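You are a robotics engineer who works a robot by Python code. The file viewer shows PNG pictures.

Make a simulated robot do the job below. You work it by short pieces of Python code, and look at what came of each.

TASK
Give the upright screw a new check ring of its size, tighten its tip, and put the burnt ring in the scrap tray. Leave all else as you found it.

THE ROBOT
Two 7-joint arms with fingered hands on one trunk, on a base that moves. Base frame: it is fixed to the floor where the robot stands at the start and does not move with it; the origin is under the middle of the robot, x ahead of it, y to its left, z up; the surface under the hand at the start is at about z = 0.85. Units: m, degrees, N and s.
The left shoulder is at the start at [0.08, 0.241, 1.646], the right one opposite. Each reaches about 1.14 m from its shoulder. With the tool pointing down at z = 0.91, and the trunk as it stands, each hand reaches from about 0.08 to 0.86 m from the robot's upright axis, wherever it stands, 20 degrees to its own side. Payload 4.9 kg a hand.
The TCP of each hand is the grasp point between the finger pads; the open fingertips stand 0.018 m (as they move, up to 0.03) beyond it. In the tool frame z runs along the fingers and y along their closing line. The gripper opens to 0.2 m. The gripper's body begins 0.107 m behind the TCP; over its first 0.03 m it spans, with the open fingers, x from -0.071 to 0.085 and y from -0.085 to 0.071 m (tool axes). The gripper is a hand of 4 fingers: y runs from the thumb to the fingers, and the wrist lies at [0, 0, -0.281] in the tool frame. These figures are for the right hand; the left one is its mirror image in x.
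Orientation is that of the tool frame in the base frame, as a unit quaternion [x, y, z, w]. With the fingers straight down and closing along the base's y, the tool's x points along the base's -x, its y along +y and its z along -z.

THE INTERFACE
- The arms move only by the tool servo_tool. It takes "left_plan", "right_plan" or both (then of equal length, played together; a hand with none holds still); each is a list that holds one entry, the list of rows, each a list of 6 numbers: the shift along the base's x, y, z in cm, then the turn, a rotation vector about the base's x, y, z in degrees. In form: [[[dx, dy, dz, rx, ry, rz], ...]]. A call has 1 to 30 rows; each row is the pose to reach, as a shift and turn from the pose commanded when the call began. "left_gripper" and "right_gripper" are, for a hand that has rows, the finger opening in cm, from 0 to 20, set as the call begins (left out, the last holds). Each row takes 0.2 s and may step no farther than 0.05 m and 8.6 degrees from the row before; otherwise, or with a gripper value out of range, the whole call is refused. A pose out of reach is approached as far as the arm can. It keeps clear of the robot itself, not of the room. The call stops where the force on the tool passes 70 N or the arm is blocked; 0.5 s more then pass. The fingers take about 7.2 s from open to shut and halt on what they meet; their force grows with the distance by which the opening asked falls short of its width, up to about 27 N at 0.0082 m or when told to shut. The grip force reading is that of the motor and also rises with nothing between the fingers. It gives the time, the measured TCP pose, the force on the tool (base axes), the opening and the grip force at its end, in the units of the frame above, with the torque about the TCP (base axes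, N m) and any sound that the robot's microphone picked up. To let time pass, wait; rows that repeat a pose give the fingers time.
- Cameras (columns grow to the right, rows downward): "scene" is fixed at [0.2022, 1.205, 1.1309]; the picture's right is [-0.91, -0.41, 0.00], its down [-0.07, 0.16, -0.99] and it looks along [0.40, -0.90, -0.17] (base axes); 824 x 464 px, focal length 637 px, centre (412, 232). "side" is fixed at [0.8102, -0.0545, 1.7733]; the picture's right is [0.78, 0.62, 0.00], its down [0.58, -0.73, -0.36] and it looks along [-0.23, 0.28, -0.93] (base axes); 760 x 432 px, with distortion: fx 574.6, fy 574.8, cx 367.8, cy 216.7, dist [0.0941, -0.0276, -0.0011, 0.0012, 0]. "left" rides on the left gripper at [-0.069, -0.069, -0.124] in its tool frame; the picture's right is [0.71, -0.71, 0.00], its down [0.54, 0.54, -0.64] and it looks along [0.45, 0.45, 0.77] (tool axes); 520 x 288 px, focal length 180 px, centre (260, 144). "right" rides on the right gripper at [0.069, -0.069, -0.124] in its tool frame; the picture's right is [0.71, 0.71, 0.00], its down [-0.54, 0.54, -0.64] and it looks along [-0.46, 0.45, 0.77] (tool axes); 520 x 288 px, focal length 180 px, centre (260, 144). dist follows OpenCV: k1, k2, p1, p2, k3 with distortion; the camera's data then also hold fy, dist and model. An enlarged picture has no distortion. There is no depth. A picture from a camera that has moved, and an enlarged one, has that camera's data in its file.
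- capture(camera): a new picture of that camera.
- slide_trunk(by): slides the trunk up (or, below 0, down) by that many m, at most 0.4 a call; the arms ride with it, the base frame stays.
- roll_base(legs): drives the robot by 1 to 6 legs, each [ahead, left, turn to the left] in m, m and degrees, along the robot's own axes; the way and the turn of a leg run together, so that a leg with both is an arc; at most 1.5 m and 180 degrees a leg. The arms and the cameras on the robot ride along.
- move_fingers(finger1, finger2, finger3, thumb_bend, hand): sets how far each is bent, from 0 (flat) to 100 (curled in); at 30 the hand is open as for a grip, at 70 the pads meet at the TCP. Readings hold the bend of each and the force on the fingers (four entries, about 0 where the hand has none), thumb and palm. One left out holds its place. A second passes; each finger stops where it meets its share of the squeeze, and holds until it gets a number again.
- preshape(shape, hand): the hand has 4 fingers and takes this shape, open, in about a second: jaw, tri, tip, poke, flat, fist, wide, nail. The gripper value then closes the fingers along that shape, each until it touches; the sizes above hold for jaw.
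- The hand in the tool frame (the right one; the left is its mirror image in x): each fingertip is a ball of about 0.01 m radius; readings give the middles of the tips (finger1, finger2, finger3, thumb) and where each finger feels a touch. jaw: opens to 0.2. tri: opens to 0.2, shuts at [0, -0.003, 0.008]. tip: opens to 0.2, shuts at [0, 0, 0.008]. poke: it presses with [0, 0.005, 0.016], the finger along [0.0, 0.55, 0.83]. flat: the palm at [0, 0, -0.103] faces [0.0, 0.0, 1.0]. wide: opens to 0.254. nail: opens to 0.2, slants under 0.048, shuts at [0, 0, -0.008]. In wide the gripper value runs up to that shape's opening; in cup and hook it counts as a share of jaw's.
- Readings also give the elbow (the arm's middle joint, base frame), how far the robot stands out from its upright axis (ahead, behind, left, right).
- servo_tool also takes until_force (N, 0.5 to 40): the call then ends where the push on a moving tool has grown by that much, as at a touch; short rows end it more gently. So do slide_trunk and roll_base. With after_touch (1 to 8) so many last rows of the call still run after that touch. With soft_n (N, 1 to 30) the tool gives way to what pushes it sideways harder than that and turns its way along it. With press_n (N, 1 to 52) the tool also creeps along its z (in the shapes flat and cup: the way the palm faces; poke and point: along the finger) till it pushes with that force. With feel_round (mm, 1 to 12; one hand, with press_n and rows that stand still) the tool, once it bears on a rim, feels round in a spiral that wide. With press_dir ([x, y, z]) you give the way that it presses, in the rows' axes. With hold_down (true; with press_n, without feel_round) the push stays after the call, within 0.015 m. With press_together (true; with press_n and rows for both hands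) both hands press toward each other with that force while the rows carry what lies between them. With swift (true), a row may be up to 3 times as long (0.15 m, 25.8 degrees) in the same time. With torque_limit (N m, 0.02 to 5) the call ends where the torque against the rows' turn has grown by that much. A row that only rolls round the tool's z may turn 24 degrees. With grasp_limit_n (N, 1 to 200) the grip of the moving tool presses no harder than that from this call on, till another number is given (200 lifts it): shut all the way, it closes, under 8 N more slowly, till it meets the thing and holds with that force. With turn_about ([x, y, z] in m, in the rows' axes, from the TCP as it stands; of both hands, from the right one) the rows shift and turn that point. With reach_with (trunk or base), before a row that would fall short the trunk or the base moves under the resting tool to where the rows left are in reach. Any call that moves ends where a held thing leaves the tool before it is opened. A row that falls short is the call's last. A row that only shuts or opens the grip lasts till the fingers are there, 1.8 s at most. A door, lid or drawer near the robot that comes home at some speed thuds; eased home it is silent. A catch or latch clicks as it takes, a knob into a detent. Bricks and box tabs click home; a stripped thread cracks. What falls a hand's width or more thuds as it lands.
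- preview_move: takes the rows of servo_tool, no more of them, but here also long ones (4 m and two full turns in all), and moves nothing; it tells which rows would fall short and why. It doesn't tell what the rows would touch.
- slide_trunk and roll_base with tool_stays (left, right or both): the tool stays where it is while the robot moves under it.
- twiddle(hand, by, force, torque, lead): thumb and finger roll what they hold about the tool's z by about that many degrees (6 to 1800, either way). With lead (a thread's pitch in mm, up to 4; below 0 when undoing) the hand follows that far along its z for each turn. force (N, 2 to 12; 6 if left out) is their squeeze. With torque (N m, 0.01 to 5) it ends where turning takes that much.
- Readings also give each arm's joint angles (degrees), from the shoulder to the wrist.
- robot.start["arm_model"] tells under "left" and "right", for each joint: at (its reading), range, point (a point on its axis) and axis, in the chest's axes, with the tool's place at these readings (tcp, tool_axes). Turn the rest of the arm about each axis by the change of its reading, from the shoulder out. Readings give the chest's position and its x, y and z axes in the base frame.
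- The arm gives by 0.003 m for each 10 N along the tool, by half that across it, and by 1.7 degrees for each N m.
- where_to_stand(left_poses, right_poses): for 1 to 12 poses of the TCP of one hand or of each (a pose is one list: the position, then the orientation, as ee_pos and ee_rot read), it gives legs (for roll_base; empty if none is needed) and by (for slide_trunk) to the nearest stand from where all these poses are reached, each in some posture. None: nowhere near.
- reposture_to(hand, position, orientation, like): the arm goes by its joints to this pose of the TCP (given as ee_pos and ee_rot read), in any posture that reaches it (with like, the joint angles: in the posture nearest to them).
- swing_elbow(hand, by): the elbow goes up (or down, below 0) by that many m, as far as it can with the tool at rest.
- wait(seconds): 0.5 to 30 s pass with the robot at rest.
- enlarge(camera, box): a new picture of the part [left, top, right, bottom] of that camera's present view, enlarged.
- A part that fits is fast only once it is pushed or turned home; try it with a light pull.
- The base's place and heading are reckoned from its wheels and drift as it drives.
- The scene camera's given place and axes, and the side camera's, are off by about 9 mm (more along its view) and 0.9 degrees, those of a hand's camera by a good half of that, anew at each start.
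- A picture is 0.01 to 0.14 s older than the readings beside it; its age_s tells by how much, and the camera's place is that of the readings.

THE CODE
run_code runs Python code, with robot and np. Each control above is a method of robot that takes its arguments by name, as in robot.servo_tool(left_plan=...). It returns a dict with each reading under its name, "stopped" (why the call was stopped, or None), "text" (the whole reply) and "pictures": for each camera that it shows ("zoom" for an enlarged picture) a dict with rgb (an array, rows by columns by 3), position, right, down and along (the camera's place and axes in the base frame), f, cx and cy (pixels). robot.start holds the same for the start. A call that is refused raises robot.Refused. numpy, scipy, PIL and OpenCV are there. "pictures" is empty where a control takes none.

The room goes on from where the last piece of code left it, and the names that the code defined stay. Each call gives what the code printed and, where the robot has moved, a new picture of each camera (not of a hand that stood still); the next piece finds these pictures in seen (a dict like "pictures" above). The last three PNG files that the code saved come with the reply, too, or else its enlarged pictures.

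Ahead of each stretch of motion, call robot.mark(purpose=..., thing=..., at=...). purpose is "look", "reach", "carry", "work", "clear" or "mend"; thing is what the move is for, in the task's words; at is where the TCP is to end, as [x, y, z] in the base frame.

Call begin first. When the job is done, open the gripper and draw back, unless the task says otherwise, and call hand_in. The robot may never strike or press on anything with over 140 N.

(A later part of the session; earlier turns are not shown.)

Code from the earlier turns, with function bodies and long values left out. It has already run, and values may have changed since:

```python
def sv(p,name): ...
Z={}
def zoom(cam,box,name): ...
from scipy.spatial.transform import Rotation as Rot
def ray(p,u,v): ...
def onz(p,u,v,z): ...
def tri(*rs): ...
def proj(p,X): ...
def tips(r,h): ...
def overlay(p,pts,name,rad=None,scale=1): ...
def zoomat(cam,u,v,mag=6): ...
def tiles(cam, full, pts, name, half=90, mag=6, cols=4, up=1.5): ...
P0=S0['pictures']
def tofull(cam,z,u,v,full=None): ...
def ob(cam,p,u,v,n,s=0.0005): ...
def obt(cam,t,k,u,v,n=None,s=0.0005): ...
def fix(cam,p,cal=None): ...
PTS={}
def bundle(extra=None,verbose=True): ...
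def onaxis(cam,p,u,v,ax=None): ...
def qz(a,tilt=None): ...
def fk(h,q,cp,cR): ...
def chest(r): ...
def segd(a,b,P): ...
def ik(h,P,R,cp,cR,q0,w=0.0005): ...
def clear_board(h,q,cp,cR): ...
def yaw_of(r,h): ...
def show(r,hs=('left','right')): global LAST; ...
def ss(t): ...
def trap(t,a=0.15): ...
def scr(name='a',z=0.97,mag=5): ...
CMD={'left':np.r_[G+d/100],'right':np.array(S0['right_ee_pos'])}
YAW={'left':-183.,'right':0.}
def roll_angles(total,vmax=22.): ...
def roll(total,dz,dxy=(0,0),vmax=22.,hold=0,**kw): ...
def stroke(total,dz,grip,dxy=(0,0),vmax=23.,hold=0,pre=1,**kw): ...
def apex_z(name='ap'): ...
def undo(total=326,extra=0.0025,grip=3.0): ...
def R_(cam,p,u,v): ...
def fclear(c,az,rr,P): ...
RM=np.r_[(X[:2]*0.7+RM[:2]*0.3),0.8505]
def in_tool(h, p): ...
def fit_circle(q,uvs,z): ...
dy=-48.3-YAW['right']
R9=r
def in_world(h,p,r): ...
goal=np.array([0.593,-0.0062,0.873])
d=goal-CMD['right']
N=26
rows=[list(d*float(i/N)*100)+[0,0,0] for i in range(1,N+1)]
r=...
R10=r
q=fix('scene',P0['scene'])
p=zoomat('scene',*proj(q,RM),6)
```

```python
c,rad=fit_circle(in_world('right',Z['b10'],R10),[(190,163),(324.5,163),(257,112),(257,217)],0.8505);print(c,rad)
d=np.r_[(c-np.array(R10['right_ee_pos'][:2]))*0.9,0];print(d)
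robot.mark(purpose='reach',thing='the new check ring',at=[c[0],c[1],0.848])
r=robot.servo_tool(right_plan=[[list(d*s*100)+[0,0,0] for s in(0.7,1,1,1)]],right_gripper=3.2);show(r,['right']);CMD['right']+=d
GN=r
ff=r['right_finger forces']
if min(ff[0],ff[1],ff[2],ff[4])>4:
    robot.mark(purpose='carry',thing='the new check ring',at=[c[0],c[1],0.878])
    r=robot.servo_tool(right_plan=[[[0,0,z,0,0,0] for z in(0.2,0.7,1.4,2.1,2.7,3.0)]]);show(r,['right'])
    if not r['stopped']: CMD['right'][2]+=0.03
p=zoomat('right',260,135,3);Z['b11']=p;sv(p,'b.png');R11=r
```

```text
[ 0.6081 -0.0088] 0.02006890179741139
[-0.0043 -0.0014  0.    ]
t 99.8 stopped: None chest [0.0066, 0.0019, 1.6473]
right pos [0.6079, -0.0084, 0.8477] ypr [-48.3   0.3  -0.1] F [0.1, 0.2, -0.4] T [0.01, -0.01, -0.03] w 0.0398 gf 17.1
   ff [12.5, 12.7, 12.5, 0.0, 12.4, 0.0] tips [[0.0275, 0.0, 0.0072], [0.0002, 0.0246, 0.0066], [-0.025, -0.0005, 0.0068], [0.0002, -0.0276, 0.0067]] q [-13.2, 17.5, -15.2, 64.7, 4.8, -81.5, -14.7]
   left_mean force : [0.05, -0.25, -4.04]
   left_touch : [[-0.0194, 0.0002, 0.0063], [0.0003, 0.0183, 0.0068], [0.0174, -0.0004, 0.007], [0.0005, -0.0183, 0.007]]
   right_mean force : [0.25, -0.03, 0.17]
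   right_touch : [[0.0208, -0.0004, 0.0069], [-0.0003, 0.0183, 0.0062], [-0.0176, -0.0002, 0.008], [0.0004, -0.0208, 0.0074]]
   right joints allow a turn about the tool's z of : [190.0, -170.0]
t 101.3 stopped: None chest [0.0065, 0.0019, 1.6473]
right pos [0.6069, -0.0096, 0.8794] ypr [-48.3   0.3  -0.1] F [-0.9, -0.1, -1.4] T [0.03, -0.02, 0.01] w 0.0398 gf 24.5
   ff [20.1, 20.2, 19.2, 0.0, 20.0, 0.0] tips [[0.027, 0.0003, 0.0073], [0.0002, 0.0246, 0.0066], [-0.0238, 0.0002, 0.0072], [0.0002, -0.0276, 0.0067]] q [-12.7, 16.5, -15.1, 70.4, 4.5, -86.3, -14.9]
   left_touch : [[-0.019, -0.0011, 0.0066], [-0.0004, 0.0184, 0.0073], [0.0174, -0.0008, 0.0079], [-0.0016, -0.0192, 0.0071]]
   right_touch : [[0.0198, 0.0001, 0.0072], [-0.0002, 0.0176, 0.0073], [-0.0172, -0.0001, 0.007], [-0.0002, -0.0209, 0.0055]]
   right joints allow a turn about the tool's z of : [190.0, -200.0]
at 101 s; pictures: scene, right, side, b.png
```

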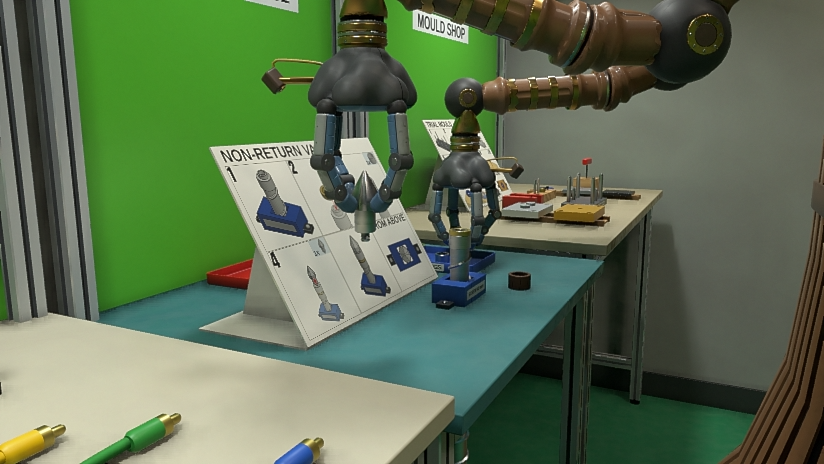

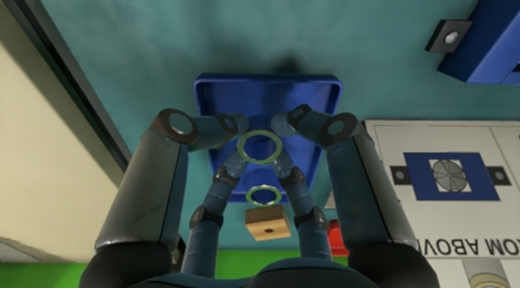

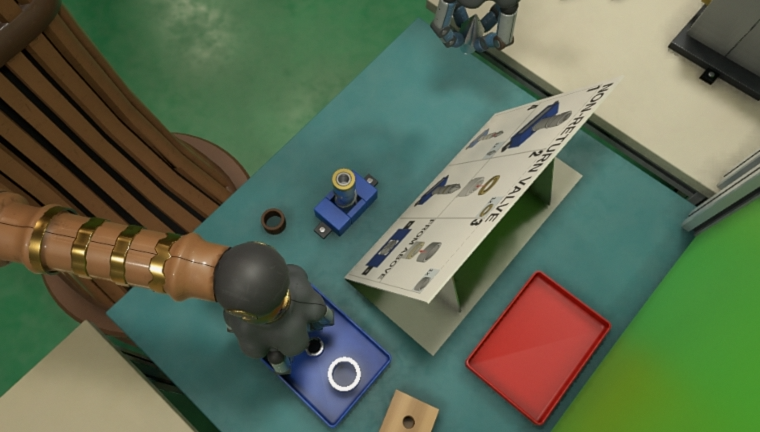

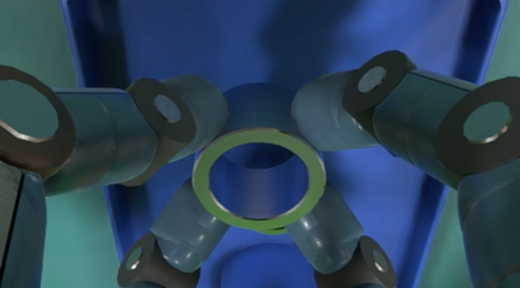

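```python
AX=PTS['apex'][:2].copy()
robot.mark(purpose='carry',thing='the new check ring',at=[0.542,0.2178,0.962])
pr=CMD['right'].copy();goal=np.array([0.543,0.2178,0.969]);N=20;top=0.987
rows=[]
for i in range(1,N+1):
    s=float(ss(i/17));z=pr[2]+(top-pr[2])*float(ss(i/11))+(goal[2]-top)*float(ss((i-14)/6))
    rows.append(list((goal-pr)[:2]*s*100)+[(z-pr[2])*100,0,0,0])
r=robot.servo_tool(right_plan=[rows]);show(r,['right'])
if not r['stopped']: CMD['right']=goal.copy()
R12=r
p=scr('a12',0.95,6);sv(p,'a.png')
p=zoomat('right',260,125,3);Z['b12']=p;sv(p,'b.png')
q=fix('side',P0['side']);p=zoomat('side',*proj(q,np.r_[AX,0.95]),6);Z['c12']=p;sv(p,'c.png')
```

```text
t 105.6 stopped: None chest [0.0053, 0.0036, 1.6451]
right pos [0.5446, 0.2176, 0.9688] ypr [-48.4  -0.    0.3] F [0.7, -0.1, -0.6] T [0.01, -0.01, 0.03] w 0.0398 gf 25.3
   ff [20.6, 20.5, 19.6, 0.0, 21.8, 0.0] tips [[0.027, 0.0003, 0.0073], [0.0002, 0.0246, 0.0066], [-0.0247, 0.0004, 0.0076], [0.0, -0.0263, 0.006]] q [-32.3, 26.7, -19.7, 68.7, 8.7, -93.6, 9.0]
   left_touch : [[-0.0187, 0.0006, 0.0056], [0.0001, 0.018, 0.0076], [0.0183, -0.001, 0.0072], [-0.0014, -0.019, 0.007]]
   right_touch : [[0.0211, -0.0004, 0.0061], [0.001, 0.0174, 0.0073], [-0.0185, -0.0001, 0.007], [-0.0005, -0.0203, 0.0058]]
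   right joints allow a turn about the tool's z of : [170.0, -200.0]
at 106 s; pictures: scene, right, side, a.png, b.png, c.png
```

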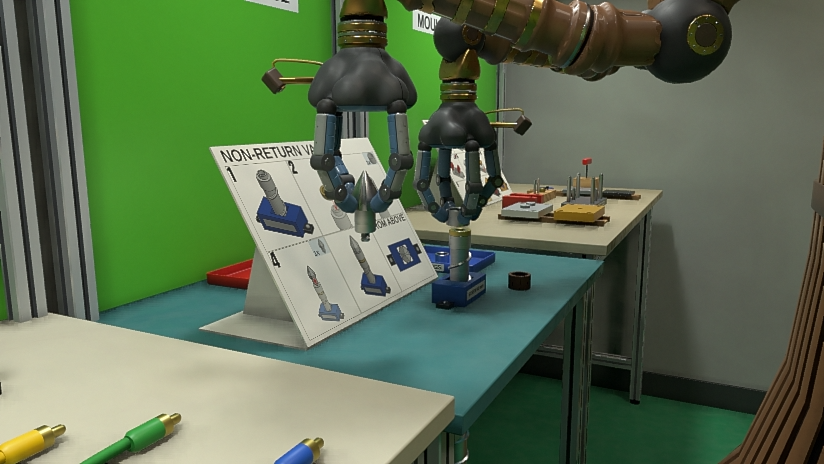

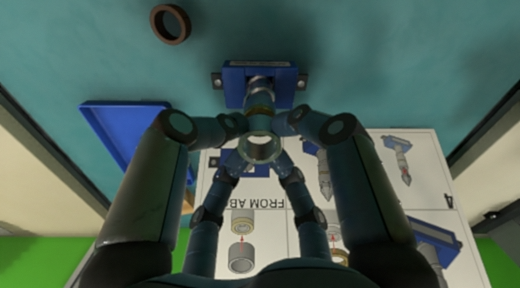

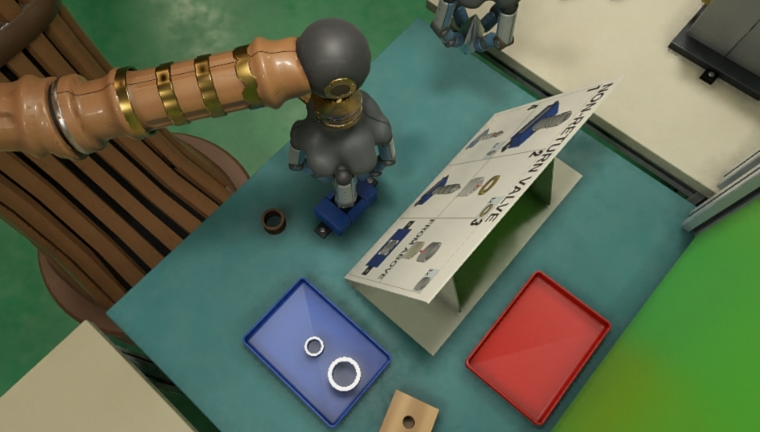

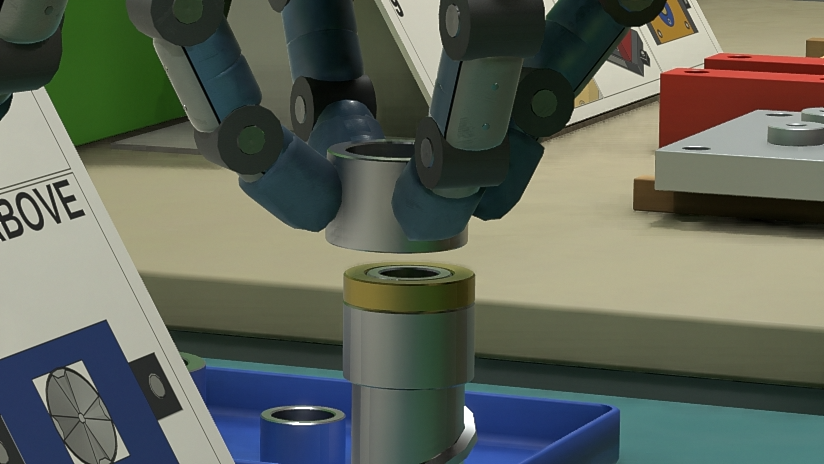

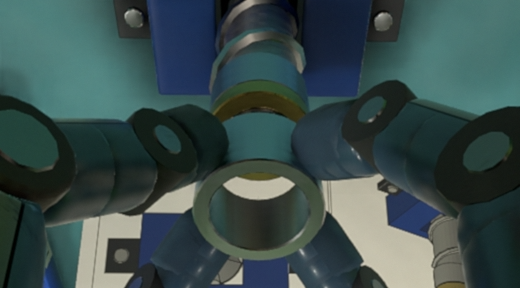

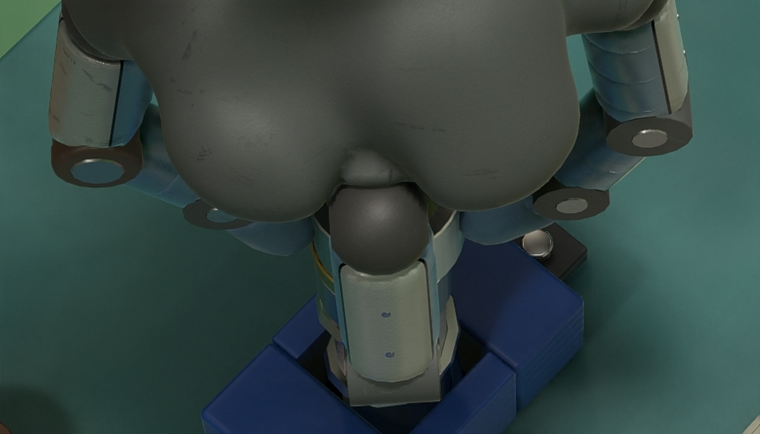

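```python
d=np.array([-0.003,0,-0.007])
robot.mark(purpose='carry',thing='the new check ring',at=[0.541,0.2178,0.96])
rows=[list(d*[min(1,i/3),1,i/5]*100)+[0,0,0] for i in range(1,6)]
r=robot.servo_tool(right_plan=[rows],until_force=3);show(r,['right'])
if not r['stopped']: CMD['right']+=d
R13=r
p=scr('a13',0.95,6);sv(p,'a.png')
p=zoomat('right',260,128,4);Z['b13']=p;overlay(p,[],'b',scale=2)
```

```text
t 106.9 stopped: None chest [0.0052, 0.0036, 1.6451]
right pos [0.5414, 0.2197, 0.9643] ypr [-48.4  -0.    0.3] F [-0.5, -0.4, -1.5] T [0.02, -0.04, 0.01] w 0.0398 gf 25.3
   ff [20.5, 20.4, 19.6, 0.0, 21.9, 0.0] tips [[0.027, 0.0003, 0.0073], [0.0002, 0.0246, 0.0066], [-0.0247, 0.0004, 0.0076], [0.0, -0.0263, 0.006]] q [-32.6, 26.4, -19.8, 68.4, 8.6, -92.9, 9.3]
   left_touch : [[-0.0187, 0.0002, 0.0073], [-0.0001, 0.018, 0.007], [0.0187, -0.0009, 0.0068], [-0.0006, -0.0184, 0.0071]]
   right_touch : [[0.0216, -0.0001, 0.0053], [-0.0001, 0.0182, 0.0067], [-0.0172, -0.0001, 0.0072], [-0.0003, -0.0204, 0.006]]
   right joints allow a turn about the tool's z of : [170.0, -200.0]
at 107 s; pictures: scene, right, side, a.png, b.png
```

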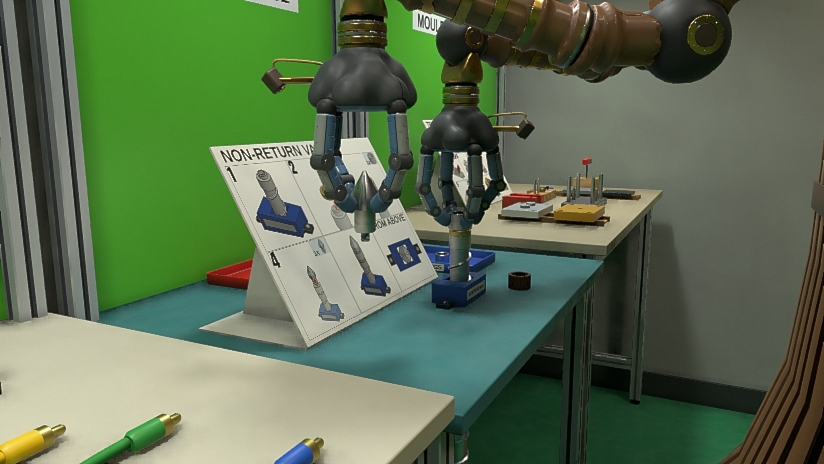

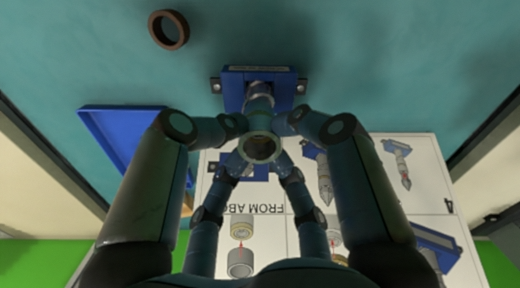

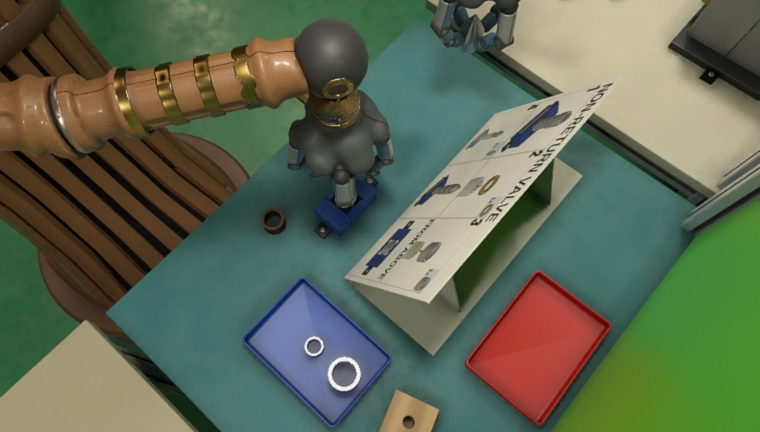

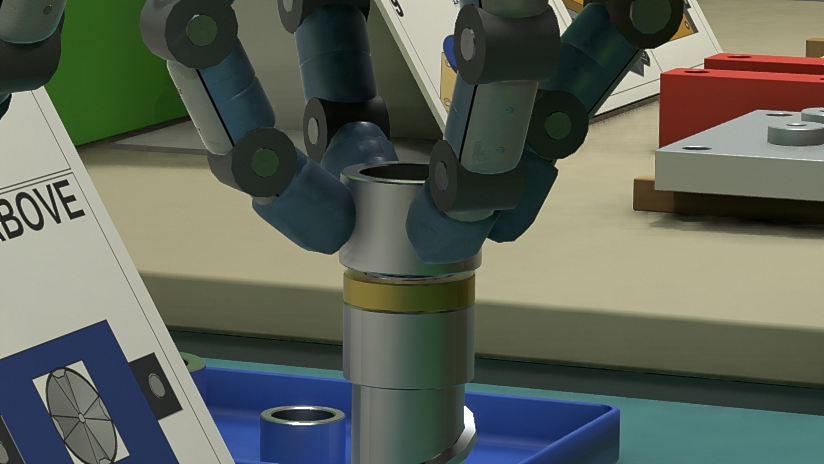

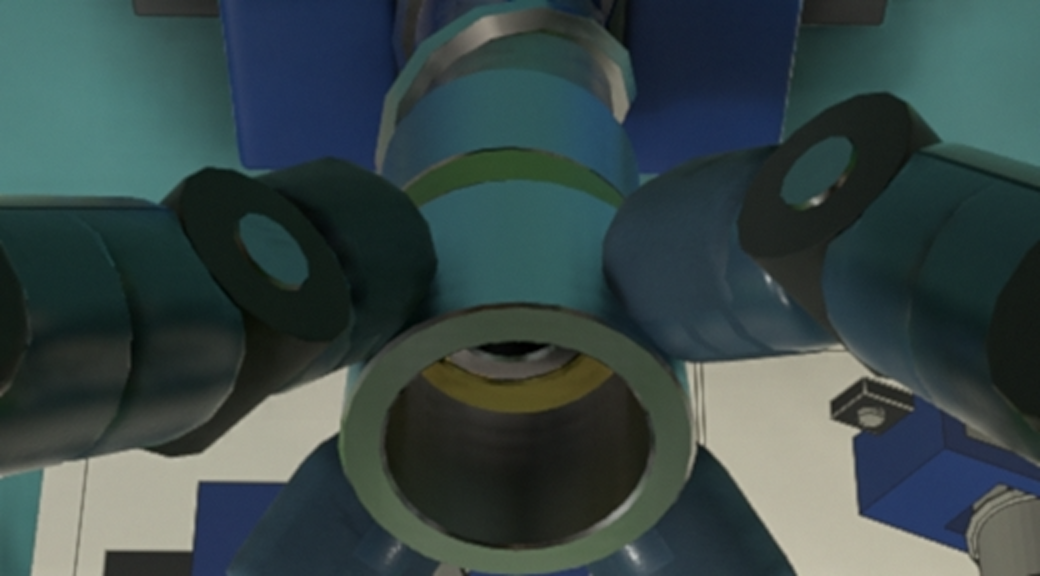

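```python
rows=[[0.02,-0.06,-0.1*i,0,0,0] for i in range(1,8)]
r=robot.servo_tool(right_plan=[rows],until_force=2.5);show(r,['right'])
R14=r
p=scr('a14',0.95,6);sv(p,'a.png')
p=zoomat('right',260,128,4);Z['b14']=p;overlay(p,[],'b',scale=2)
```

```text
t 108.6 stopped: stopped in row 6 (right hand): the force on the tool changed by as much as was asked; the commanded pose now lies on the row's line, as far along as the tool got chest [0.0052, 0.0036, 1.6451]
right pos [0.5412, 0.2176, 0.9609] ypr [-48.4  -0.    0.3] F [0.0, 0.0, -0.4] T [0.03, 0.03, -0.02] w 0.04 gf 25.4
   ff [22.1, 21.4, 20.4, 0.0, 22.5, 0.0] tips [[0.0273, -0.0003, 0.0057], [0.0002, 0.0246, 0.0066], [-0.0247, 0.0004, 0.0076], [0.0, -0.0263, 0.006]] q [-32.5, 26.4, -19.8, 68.0, 8.6, -92.5, 9.1]
   left_touch : [[-0.0188, -0.0001, 0.0072], [-0.0009, 0.0182, 0.0079], [0.0172, -0.0006, 0.007], [-0.0009, -0.0187, 0.0074]]
   right_touch : [[0.0214, -0.0004, 0.0066], [0.0002, 0.0187, 0.0069], [-0.0181, -0.0003, 0.0073], [-0.0001, -0.0203, 0.0059]]
   right joints allow a turn about the tool's z of : [170.0, -200.0]
   stopped in row 6 (right hand) : the force on the tool changed by as much as was asked; the commanded pose now lies on the row's line, as far along as the tool got
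at 109 s; pictures: scene, side, a.png, b.png
```

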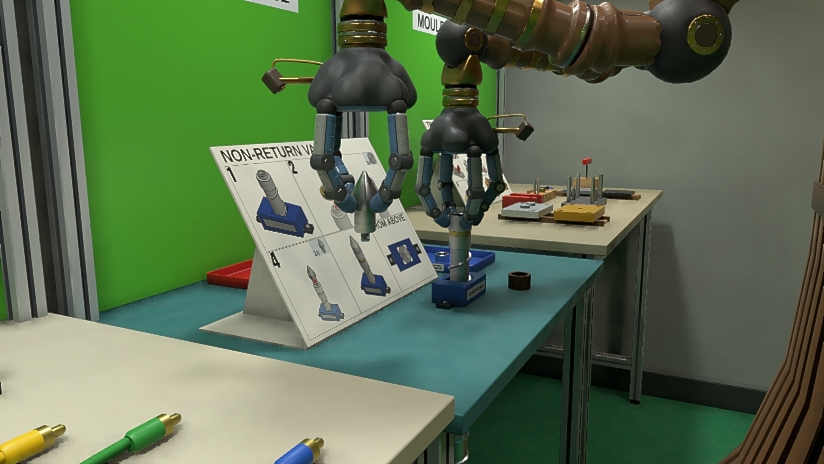

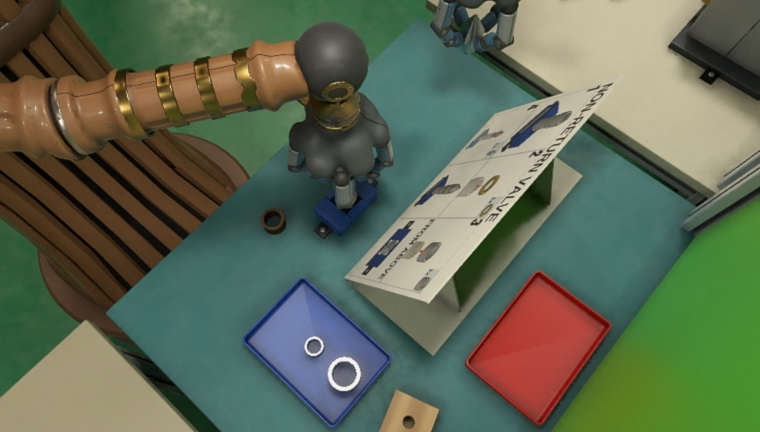

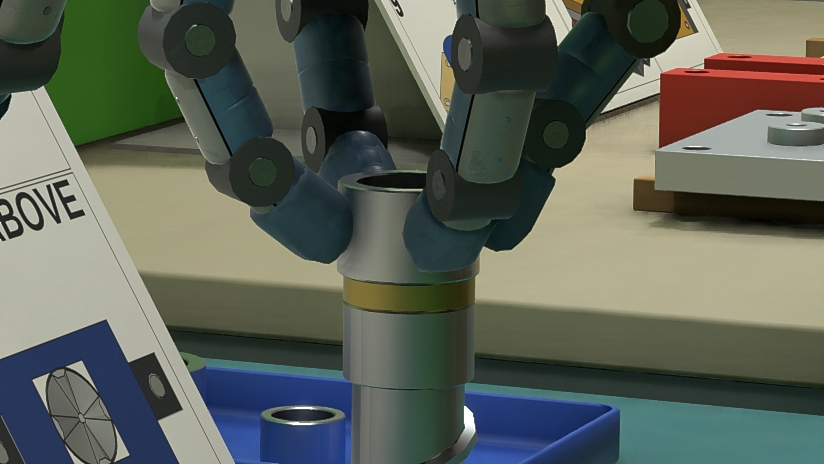

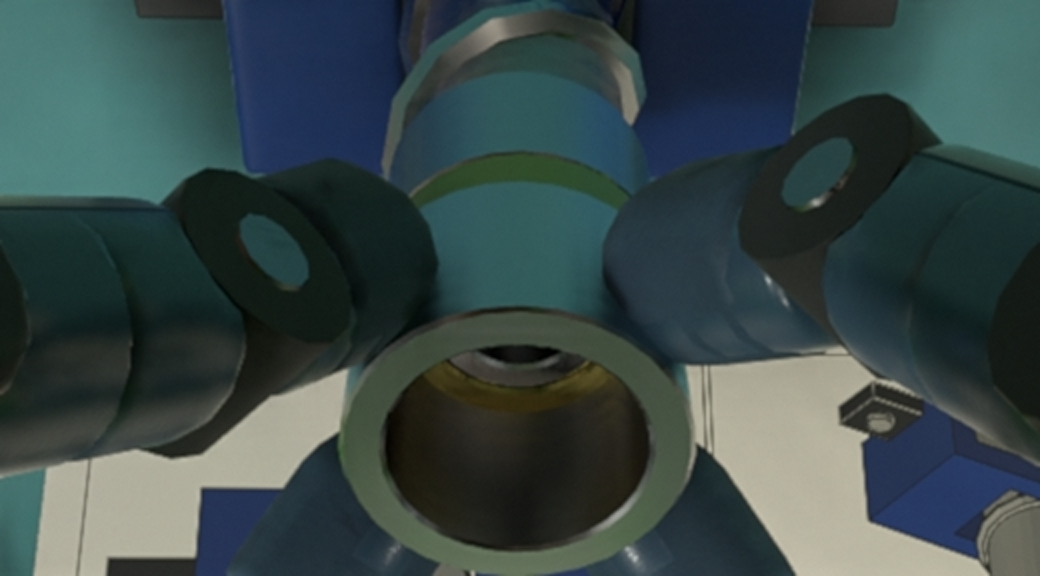

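```python
CMD['right']=np.array([0.5402,0.2172,0.9595])
WAIT=np.array([0.455,-0.07,0.97])
robot.mark(purpose='clear',thing='the new check ring',at=list(WAIT))
rows=[[0]*6]+[[0,0,z,0,0,0] for z in(0.3,1.0,2.0,3.0,3.8,4.2)]
r=robot.servo_tool(right_plan=[rows],right_gripper=6.0);show(r,['right']);CMD['right'][2]+=0.042
R15=r
p=scr('a15',0.95,6);sv(p,'a.png')
p=zoomat('right',260,110,4);Z['b15']=p;overlay(p,[],'b',scale=2)
```

```text
t 111.2 stopped: None chest [0.0051, 0.0035, 1.6451]
right pos [0.5408, 0.2166, 1.0014] ypr [-48.4  -0.1   0.3] F [-1.2, 0.1, -0.4] T [0.0, -0.01, -0.01] w 0.0597 gf 0.1
   ff [0.0, 0.1, 0.0, 0.0, 0.0, 0.0] tips [[0.0393, -0.0002, 0.0082], [-0.0006, 0.0403, 0.0079], [-0.0396, -0.0002, 0.008], [-0.0005, -0.0397, 0.0077]] q [-32.0, 26.4, -19.6, 73.7, 8.6, -98.1, 9.4]
   left_touch : [[-0.0178, 0.0002, 0.0069], [0.0004, 0.0177, 0.007], [0.0173, -0.0004, 0.0072], [-0.001, -0.0184, 0.0077]]
   right joints allow a turn about the tool's z of : [180.0, -210.0]
at 111 s; pictures: scene, right, side, a.png, b.png
```

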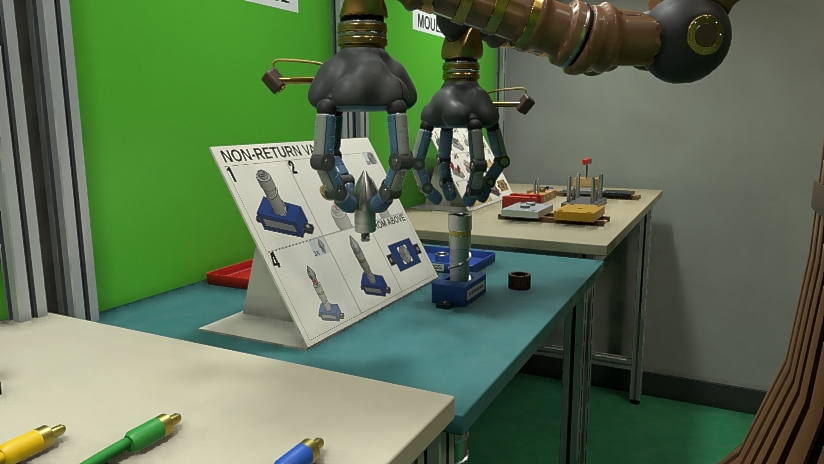

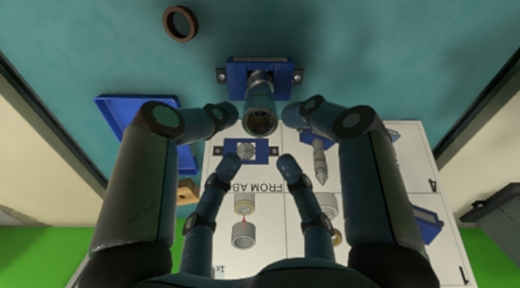

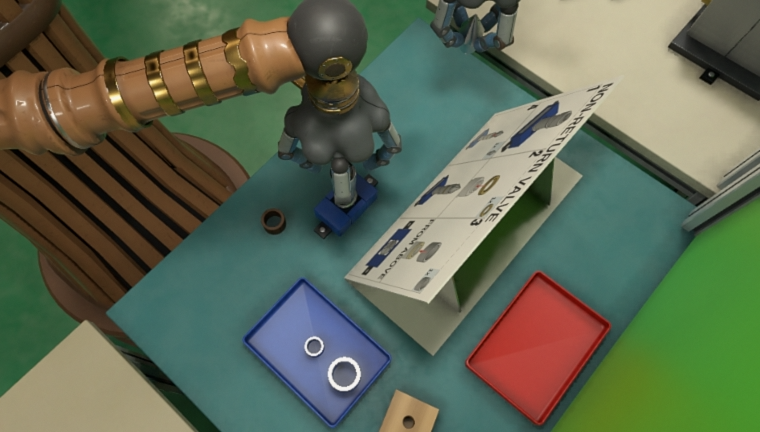

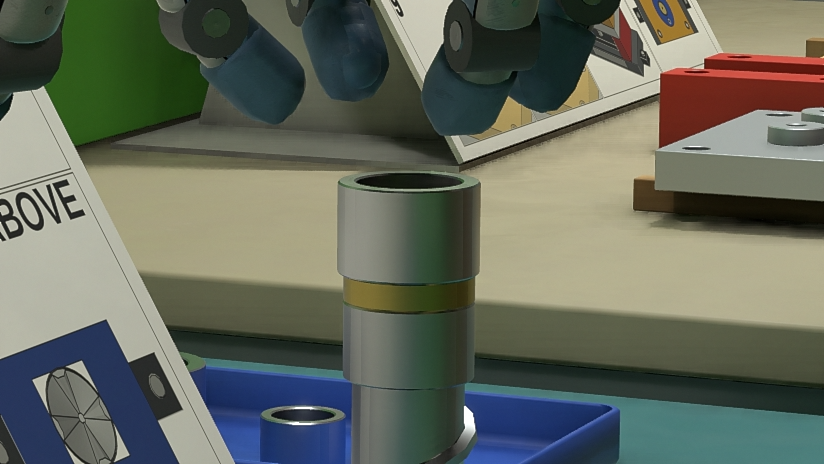

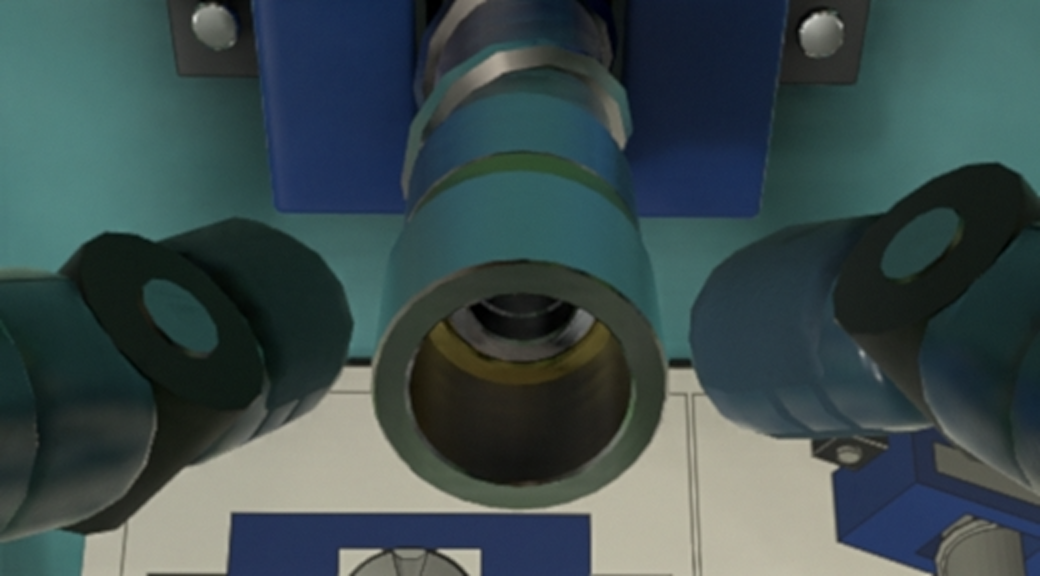

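```python
WAIT=np.array([0.41,-0.025,1.015]);HOV=np.array([0.5403,0.2183,1.0125])
pl=CMD['left'].copy();pr=CMD['right'].copy();L=[];Rr=[];N=22;dy=8-YAW['right']
for i in range(1,N+1):
    s=float(ss((i-1)/17));z=pl[2]+(1.033-pl[2])*float(ss(i/10))+(HOV[2]-1.033)*float(ss((i-16)/6))
    L.append(list((HOV-pl)[:2]*s*100)+[(z-pl[2])*100,0,0,0])
    Rr.append(list((WAIT-pr)*[float(ss(i/14)),float(ss(i/14)),float(ss(i/6))]*100)+[0,0,dy*float(ss(i/14))])
pv=robot.preview_move(left_plan=[L],right_plan=[Rr]);print(pv['text'][:200])
assert 'every row is in reach' in pv['text']
robot.mark(purpose='carry',thing="the screw's tip",at=[0.5403,0.2183,0.99])
r=robot.servo_tool(left_plan=[L],right_plan=[Rr]);show(r)
if not r['stopped']: CMD['left']=HOV.copy();CMD['right']=WAIT.copy();YAW['right']=8.
def views(tag,z=0.968):
    p=scr('a'+tag,z,6);sv(p,'a.png')
    q=fix('side',P0['side']);p=zoomat('side',*proj(q,np.r_[AX,z]),6);Z['c'+tag]=p;sv(p,'c.png')
    full=robot.capture(camera='right')['pictures']['right'];p=zoomat('right',*proj(fix('right',full),np.r_[AX,z]),6);Z['b'+tag]=p;overlay(p,[],'b',scale=2)
views('16')
```

```text
every row is in reach
left fingertips at the last pose, as now bent (base frame): [[0.549, 0.24, 1.007], [0.517, 0.226, 1.007], [0.532, 0.194, 1.007], [0.564, 0.208, 1.007]]
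right fingertips at the la
t 116.4 stopped: None chest [0.004, 0.0009, 1.6464]
left pos [0.5401, 0.2169, 1.0134] ypr [69.1 -0.1 -0.1] F [0.5, 0.4, -3.2] T [0.0, 0.0, -0.05] w 0.0361 gf 19.5
   ff [14.8, 16.9, 13.4, 0.1, 18.8, 0.0] tips [[-0.0259, -0.0006, 0.0065], [-0.0014, 0.0238, 0.007], [0.0251, -0.0005, 0.0067], [0.0009, -0.0257, 0.0069]] q [5.3, 1.7, -8.6, 107.4, 0.2, -109.0, 162.4]
right pos [0.4101, -0.0228, 1.0138] ypr [7.7 0.1 0.4] F [-0.4, -0.5, -0.4] T [-0.03, 0.0, 0.01] w 0.0597 gf 0.1
   ff [0.0, 0.0, 0.0, 0.0, 0.0, 0.0] tips [[0.0393, -0.0002, 0.0082], [-0.0006, 0.0403, 0.0079], [-0.0396, -0.0002, 0.008], [-0.0005, -0.0397, 0.0077]] q [-12.8, -7.1, -18.8, 116.2, -2.2, -109.3, -67.0]
   left_touch : [[-0.0186, -0.0004, 0.0071], [0.0, 0.0179, 0.0069], [0.018, -0.0008, 0.007], [-0.0006, -0.0192, 0.0072]]
   left joints allow a turn about the tool's z of : [330.0, -10.0]
   right joints allow a turn about the tool's z of : [240.0, -100.0]
at 116 s; pictures: scene, right, left, side, a.png, c.png, b.png
```

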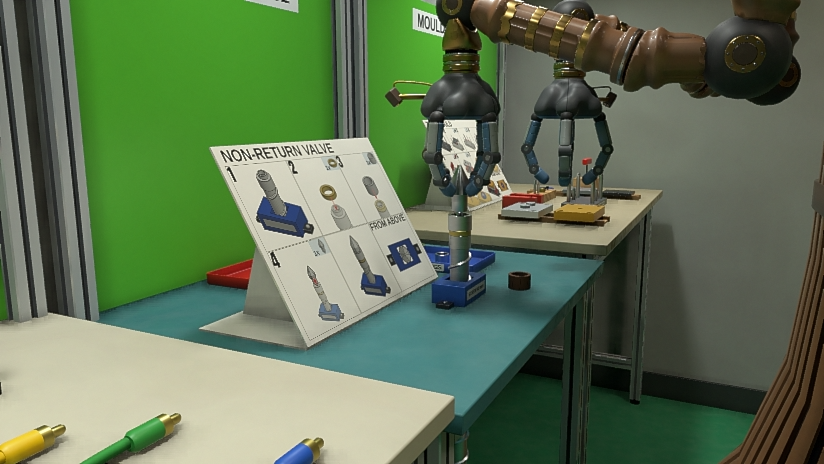

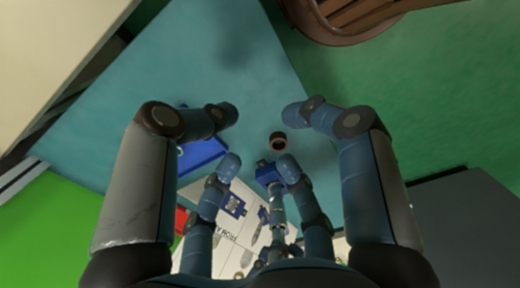

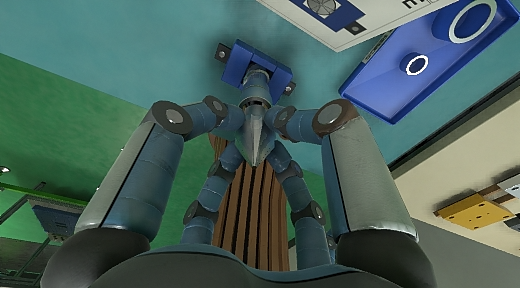

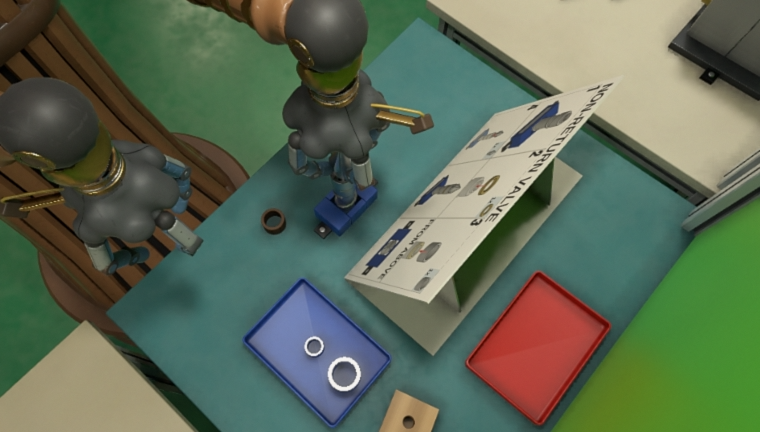

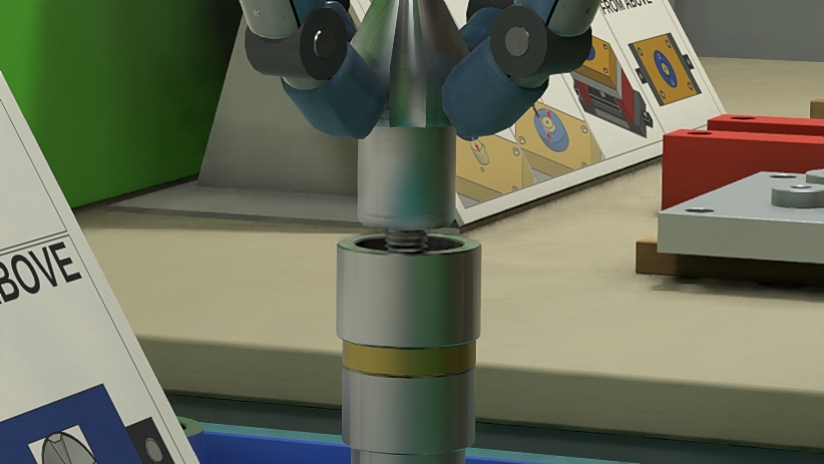

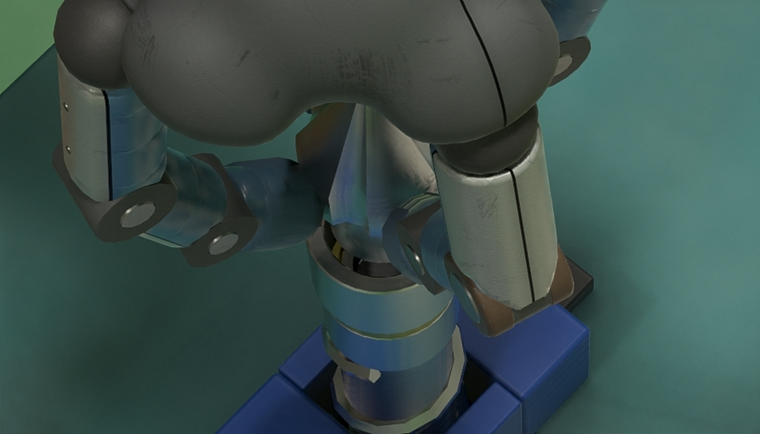

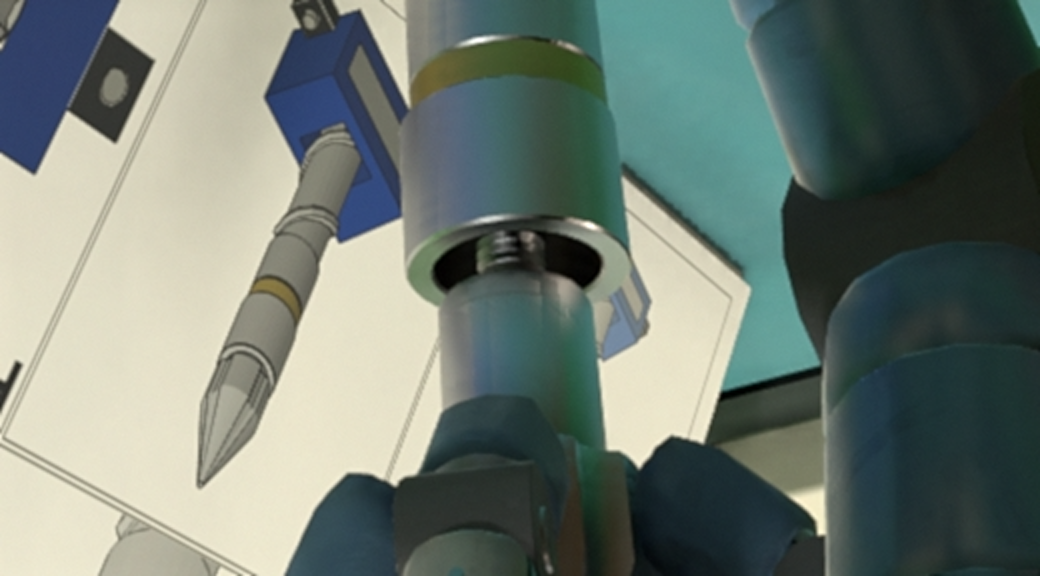

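```python
zs=list(np.cumsum([0.15]*5+[0.3]*4+[0.15]*8))
rows=[[-0.07*min(1,(i+1)/2),0.03*min(1,(i+1)/2),-z,0,0,0] for i,z in enumerate(zs)]
r=robot.servo_tool(left_plan=[rows],until_force=4);show(r,['left']);print(zs)
views('17',0.985)
```

```text
t 119.5 stopped: stopped in row 13 (left hand): the force on the tool changed by as much as was asked; the commanded pose now lies on the row's line, as far along as the tool got chest [0.0037, 0.001, 1.6464]
left pos [0.538, 0.2172, 0.9894] ypr [69.1 -0.1 -0.1] F [-1.0, 0.1, -2.9] T [0.0, -0.02, 0.02] w 0.0357 gf 19.0
   ff [14.7, 17.3, 13.8, 0.0, 18.0, 0.0] tips [[-0.0259, -0.0006, 0.0065], [-0.0014, 0.0238, 0.007], [0.0249, 0.0003, 0.0079], [0.0009, -0.0257, 0.0069]] q [5.4, 0.9, -8.4, 104.9, 0.1, -105.8, 162.1]
   left_touch : [[-0.0191, -0.0003, 0.0076], [-0.0005, 0.0185, 0.0071], [0.018, -0.0007, 0.0072], [-0.0011, -0.0188, 0.0069]]
   left joints allow a turn about the tool's z of : [330.0, -10.0]
   stopped in row 13 (left hand) : the force on the tool changed by as much as was asked; the commanded pose now lies on the row's line, as far along as the tool got
[np.float64(0.15), np.float64(0.3), np.float64(0.44999999999999996), np.float64(0.6), np.float64(0.75), np.float64(1.05), np.float64(1.35), np.float64(1.6500000000000001), np.float64(1.9500000000000002), np.float64(2.1), np.float64(2.25), np.float64(2.4), np.float64(2.55), np.float64(2.6999999999999997), np.float64(2.8499999999999996), np.float64(2.9999999999999996), np.float64(3.1499999999999995)]
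at 120 s; pictures: scene, left, side, a.png, c.png, b.png
```

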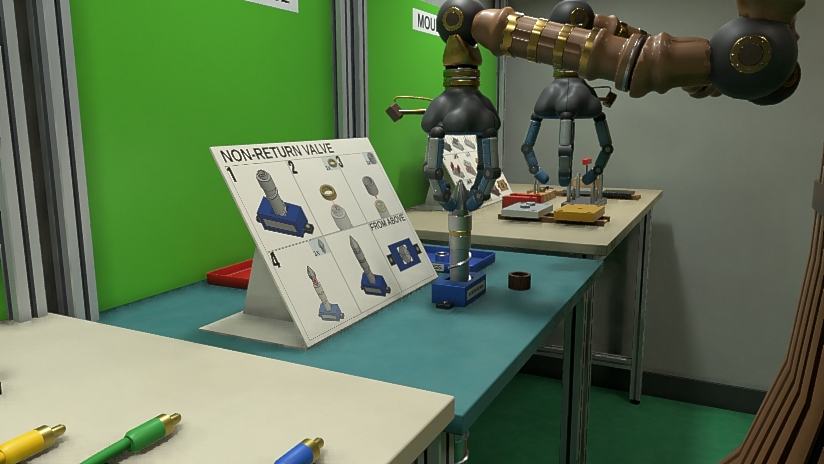

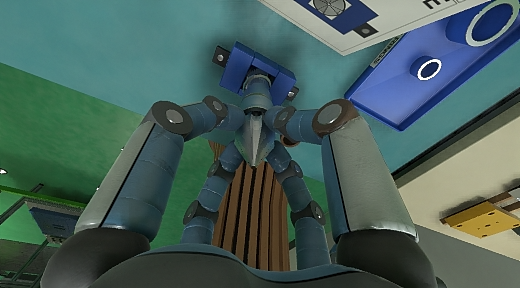

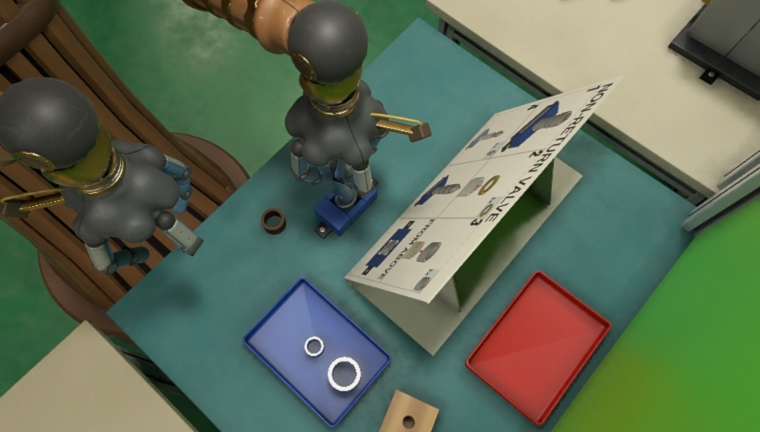

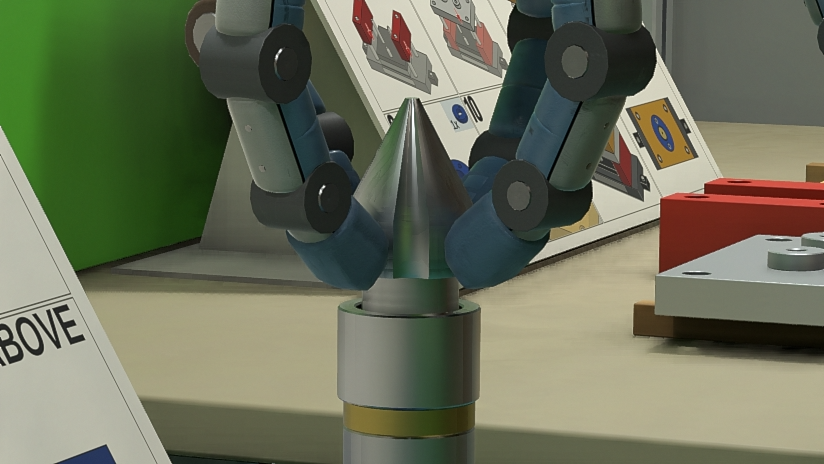

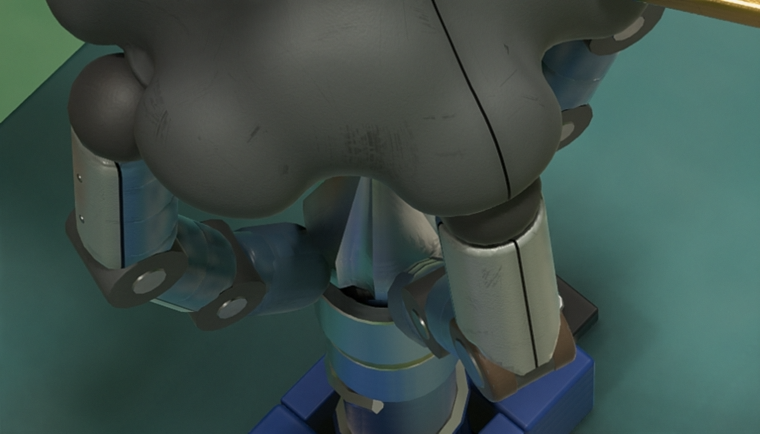

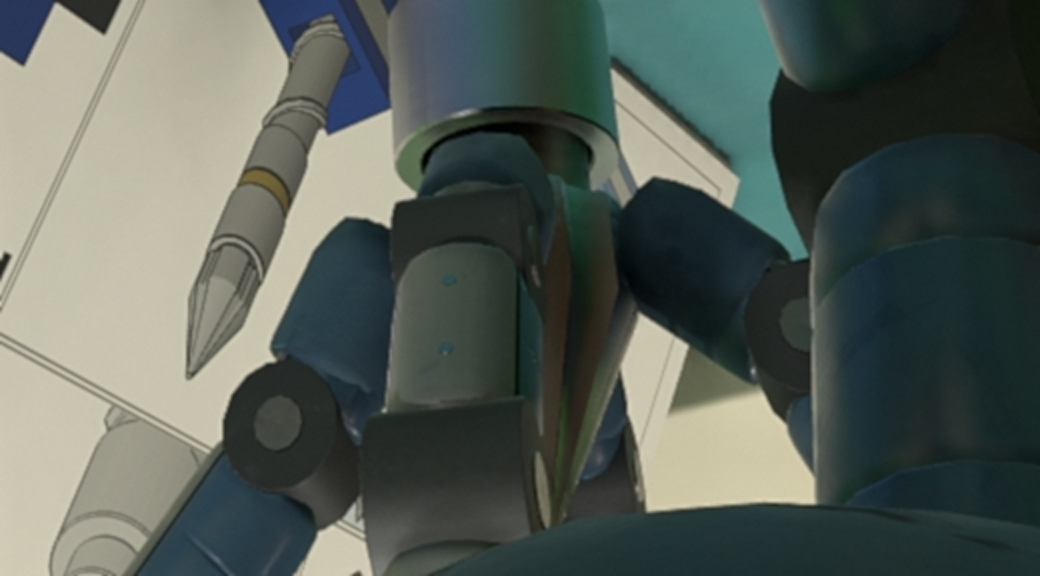

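```python
print(onaxis('scene',Z['a17'],412,98))
CMD['left']=np.array([0.5396,0.2186,0.9887])
robot.mark(purpose='work',thing="the screw's tip",at=[AX[0],AX[1],0.986])
a=np.r_[0,-3,-9,-18,-30,-30+roll_angles(-296,22.)[2:]*1.0]
a=np.r_[0,-3,-9,-18,-30,-45,-63,np.linspace(-84,-304,11),-319,-326]
rows=[[0.04,0,100*(0.00175*x/360-0.002*min(1,(i+1)/3)),0,0,float(x)] for i,x in enumerate(a)]
r=robot.servo_tool(left_plan=[rows],torque_limit=0.3);show(r,['left'])
if not r['stopped']: CMD['left']+=np.array(rows[-1][:3])/100;YAW['left']-=326
views('18',0.975)
p=zoomat('left',258,130,3);Z['l18']=p;sv(p,'c.png')
```

```text
(np.float64(-0.0003), np.float64(1.0225))
t 124.0 stopped: None chest [0.0035, 0.0009, 1.6465]
left pos [0.5399, 0.2165, 0.9892] ypr [103.1  -0.    0.3] F [-1.0, 1.4, -1.0] T [0.01, -0.04, 0.02] w 0.0364 gf 21.8
   ff [18.2, 20.0, 15.7, 0.0, 20.7, 0.1] tips [[-0.0252, -0.0009, 0.0067], [-0.0014, 0.0238, 0.007], [0.0249, 0.0003, 0.0079], [0.0009, -0.0257, 0.0069]] q [7.1, 1.0, -10.3, 104.5, 0.1, -105.6, -163.8]
   left_touch : [[-0.0198, 0.0001, 0.0066], [0.0, 0.0177, 0.0072], [0.0184, -0.0009, 0.0071], [-0.0001, -0.0186, 0.0066]]
   left joints allow a turn about the tool's z of : [0.0, -330.0]
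at 124 s; pictures: scene, left, side, a.png, b.png, c.png
```

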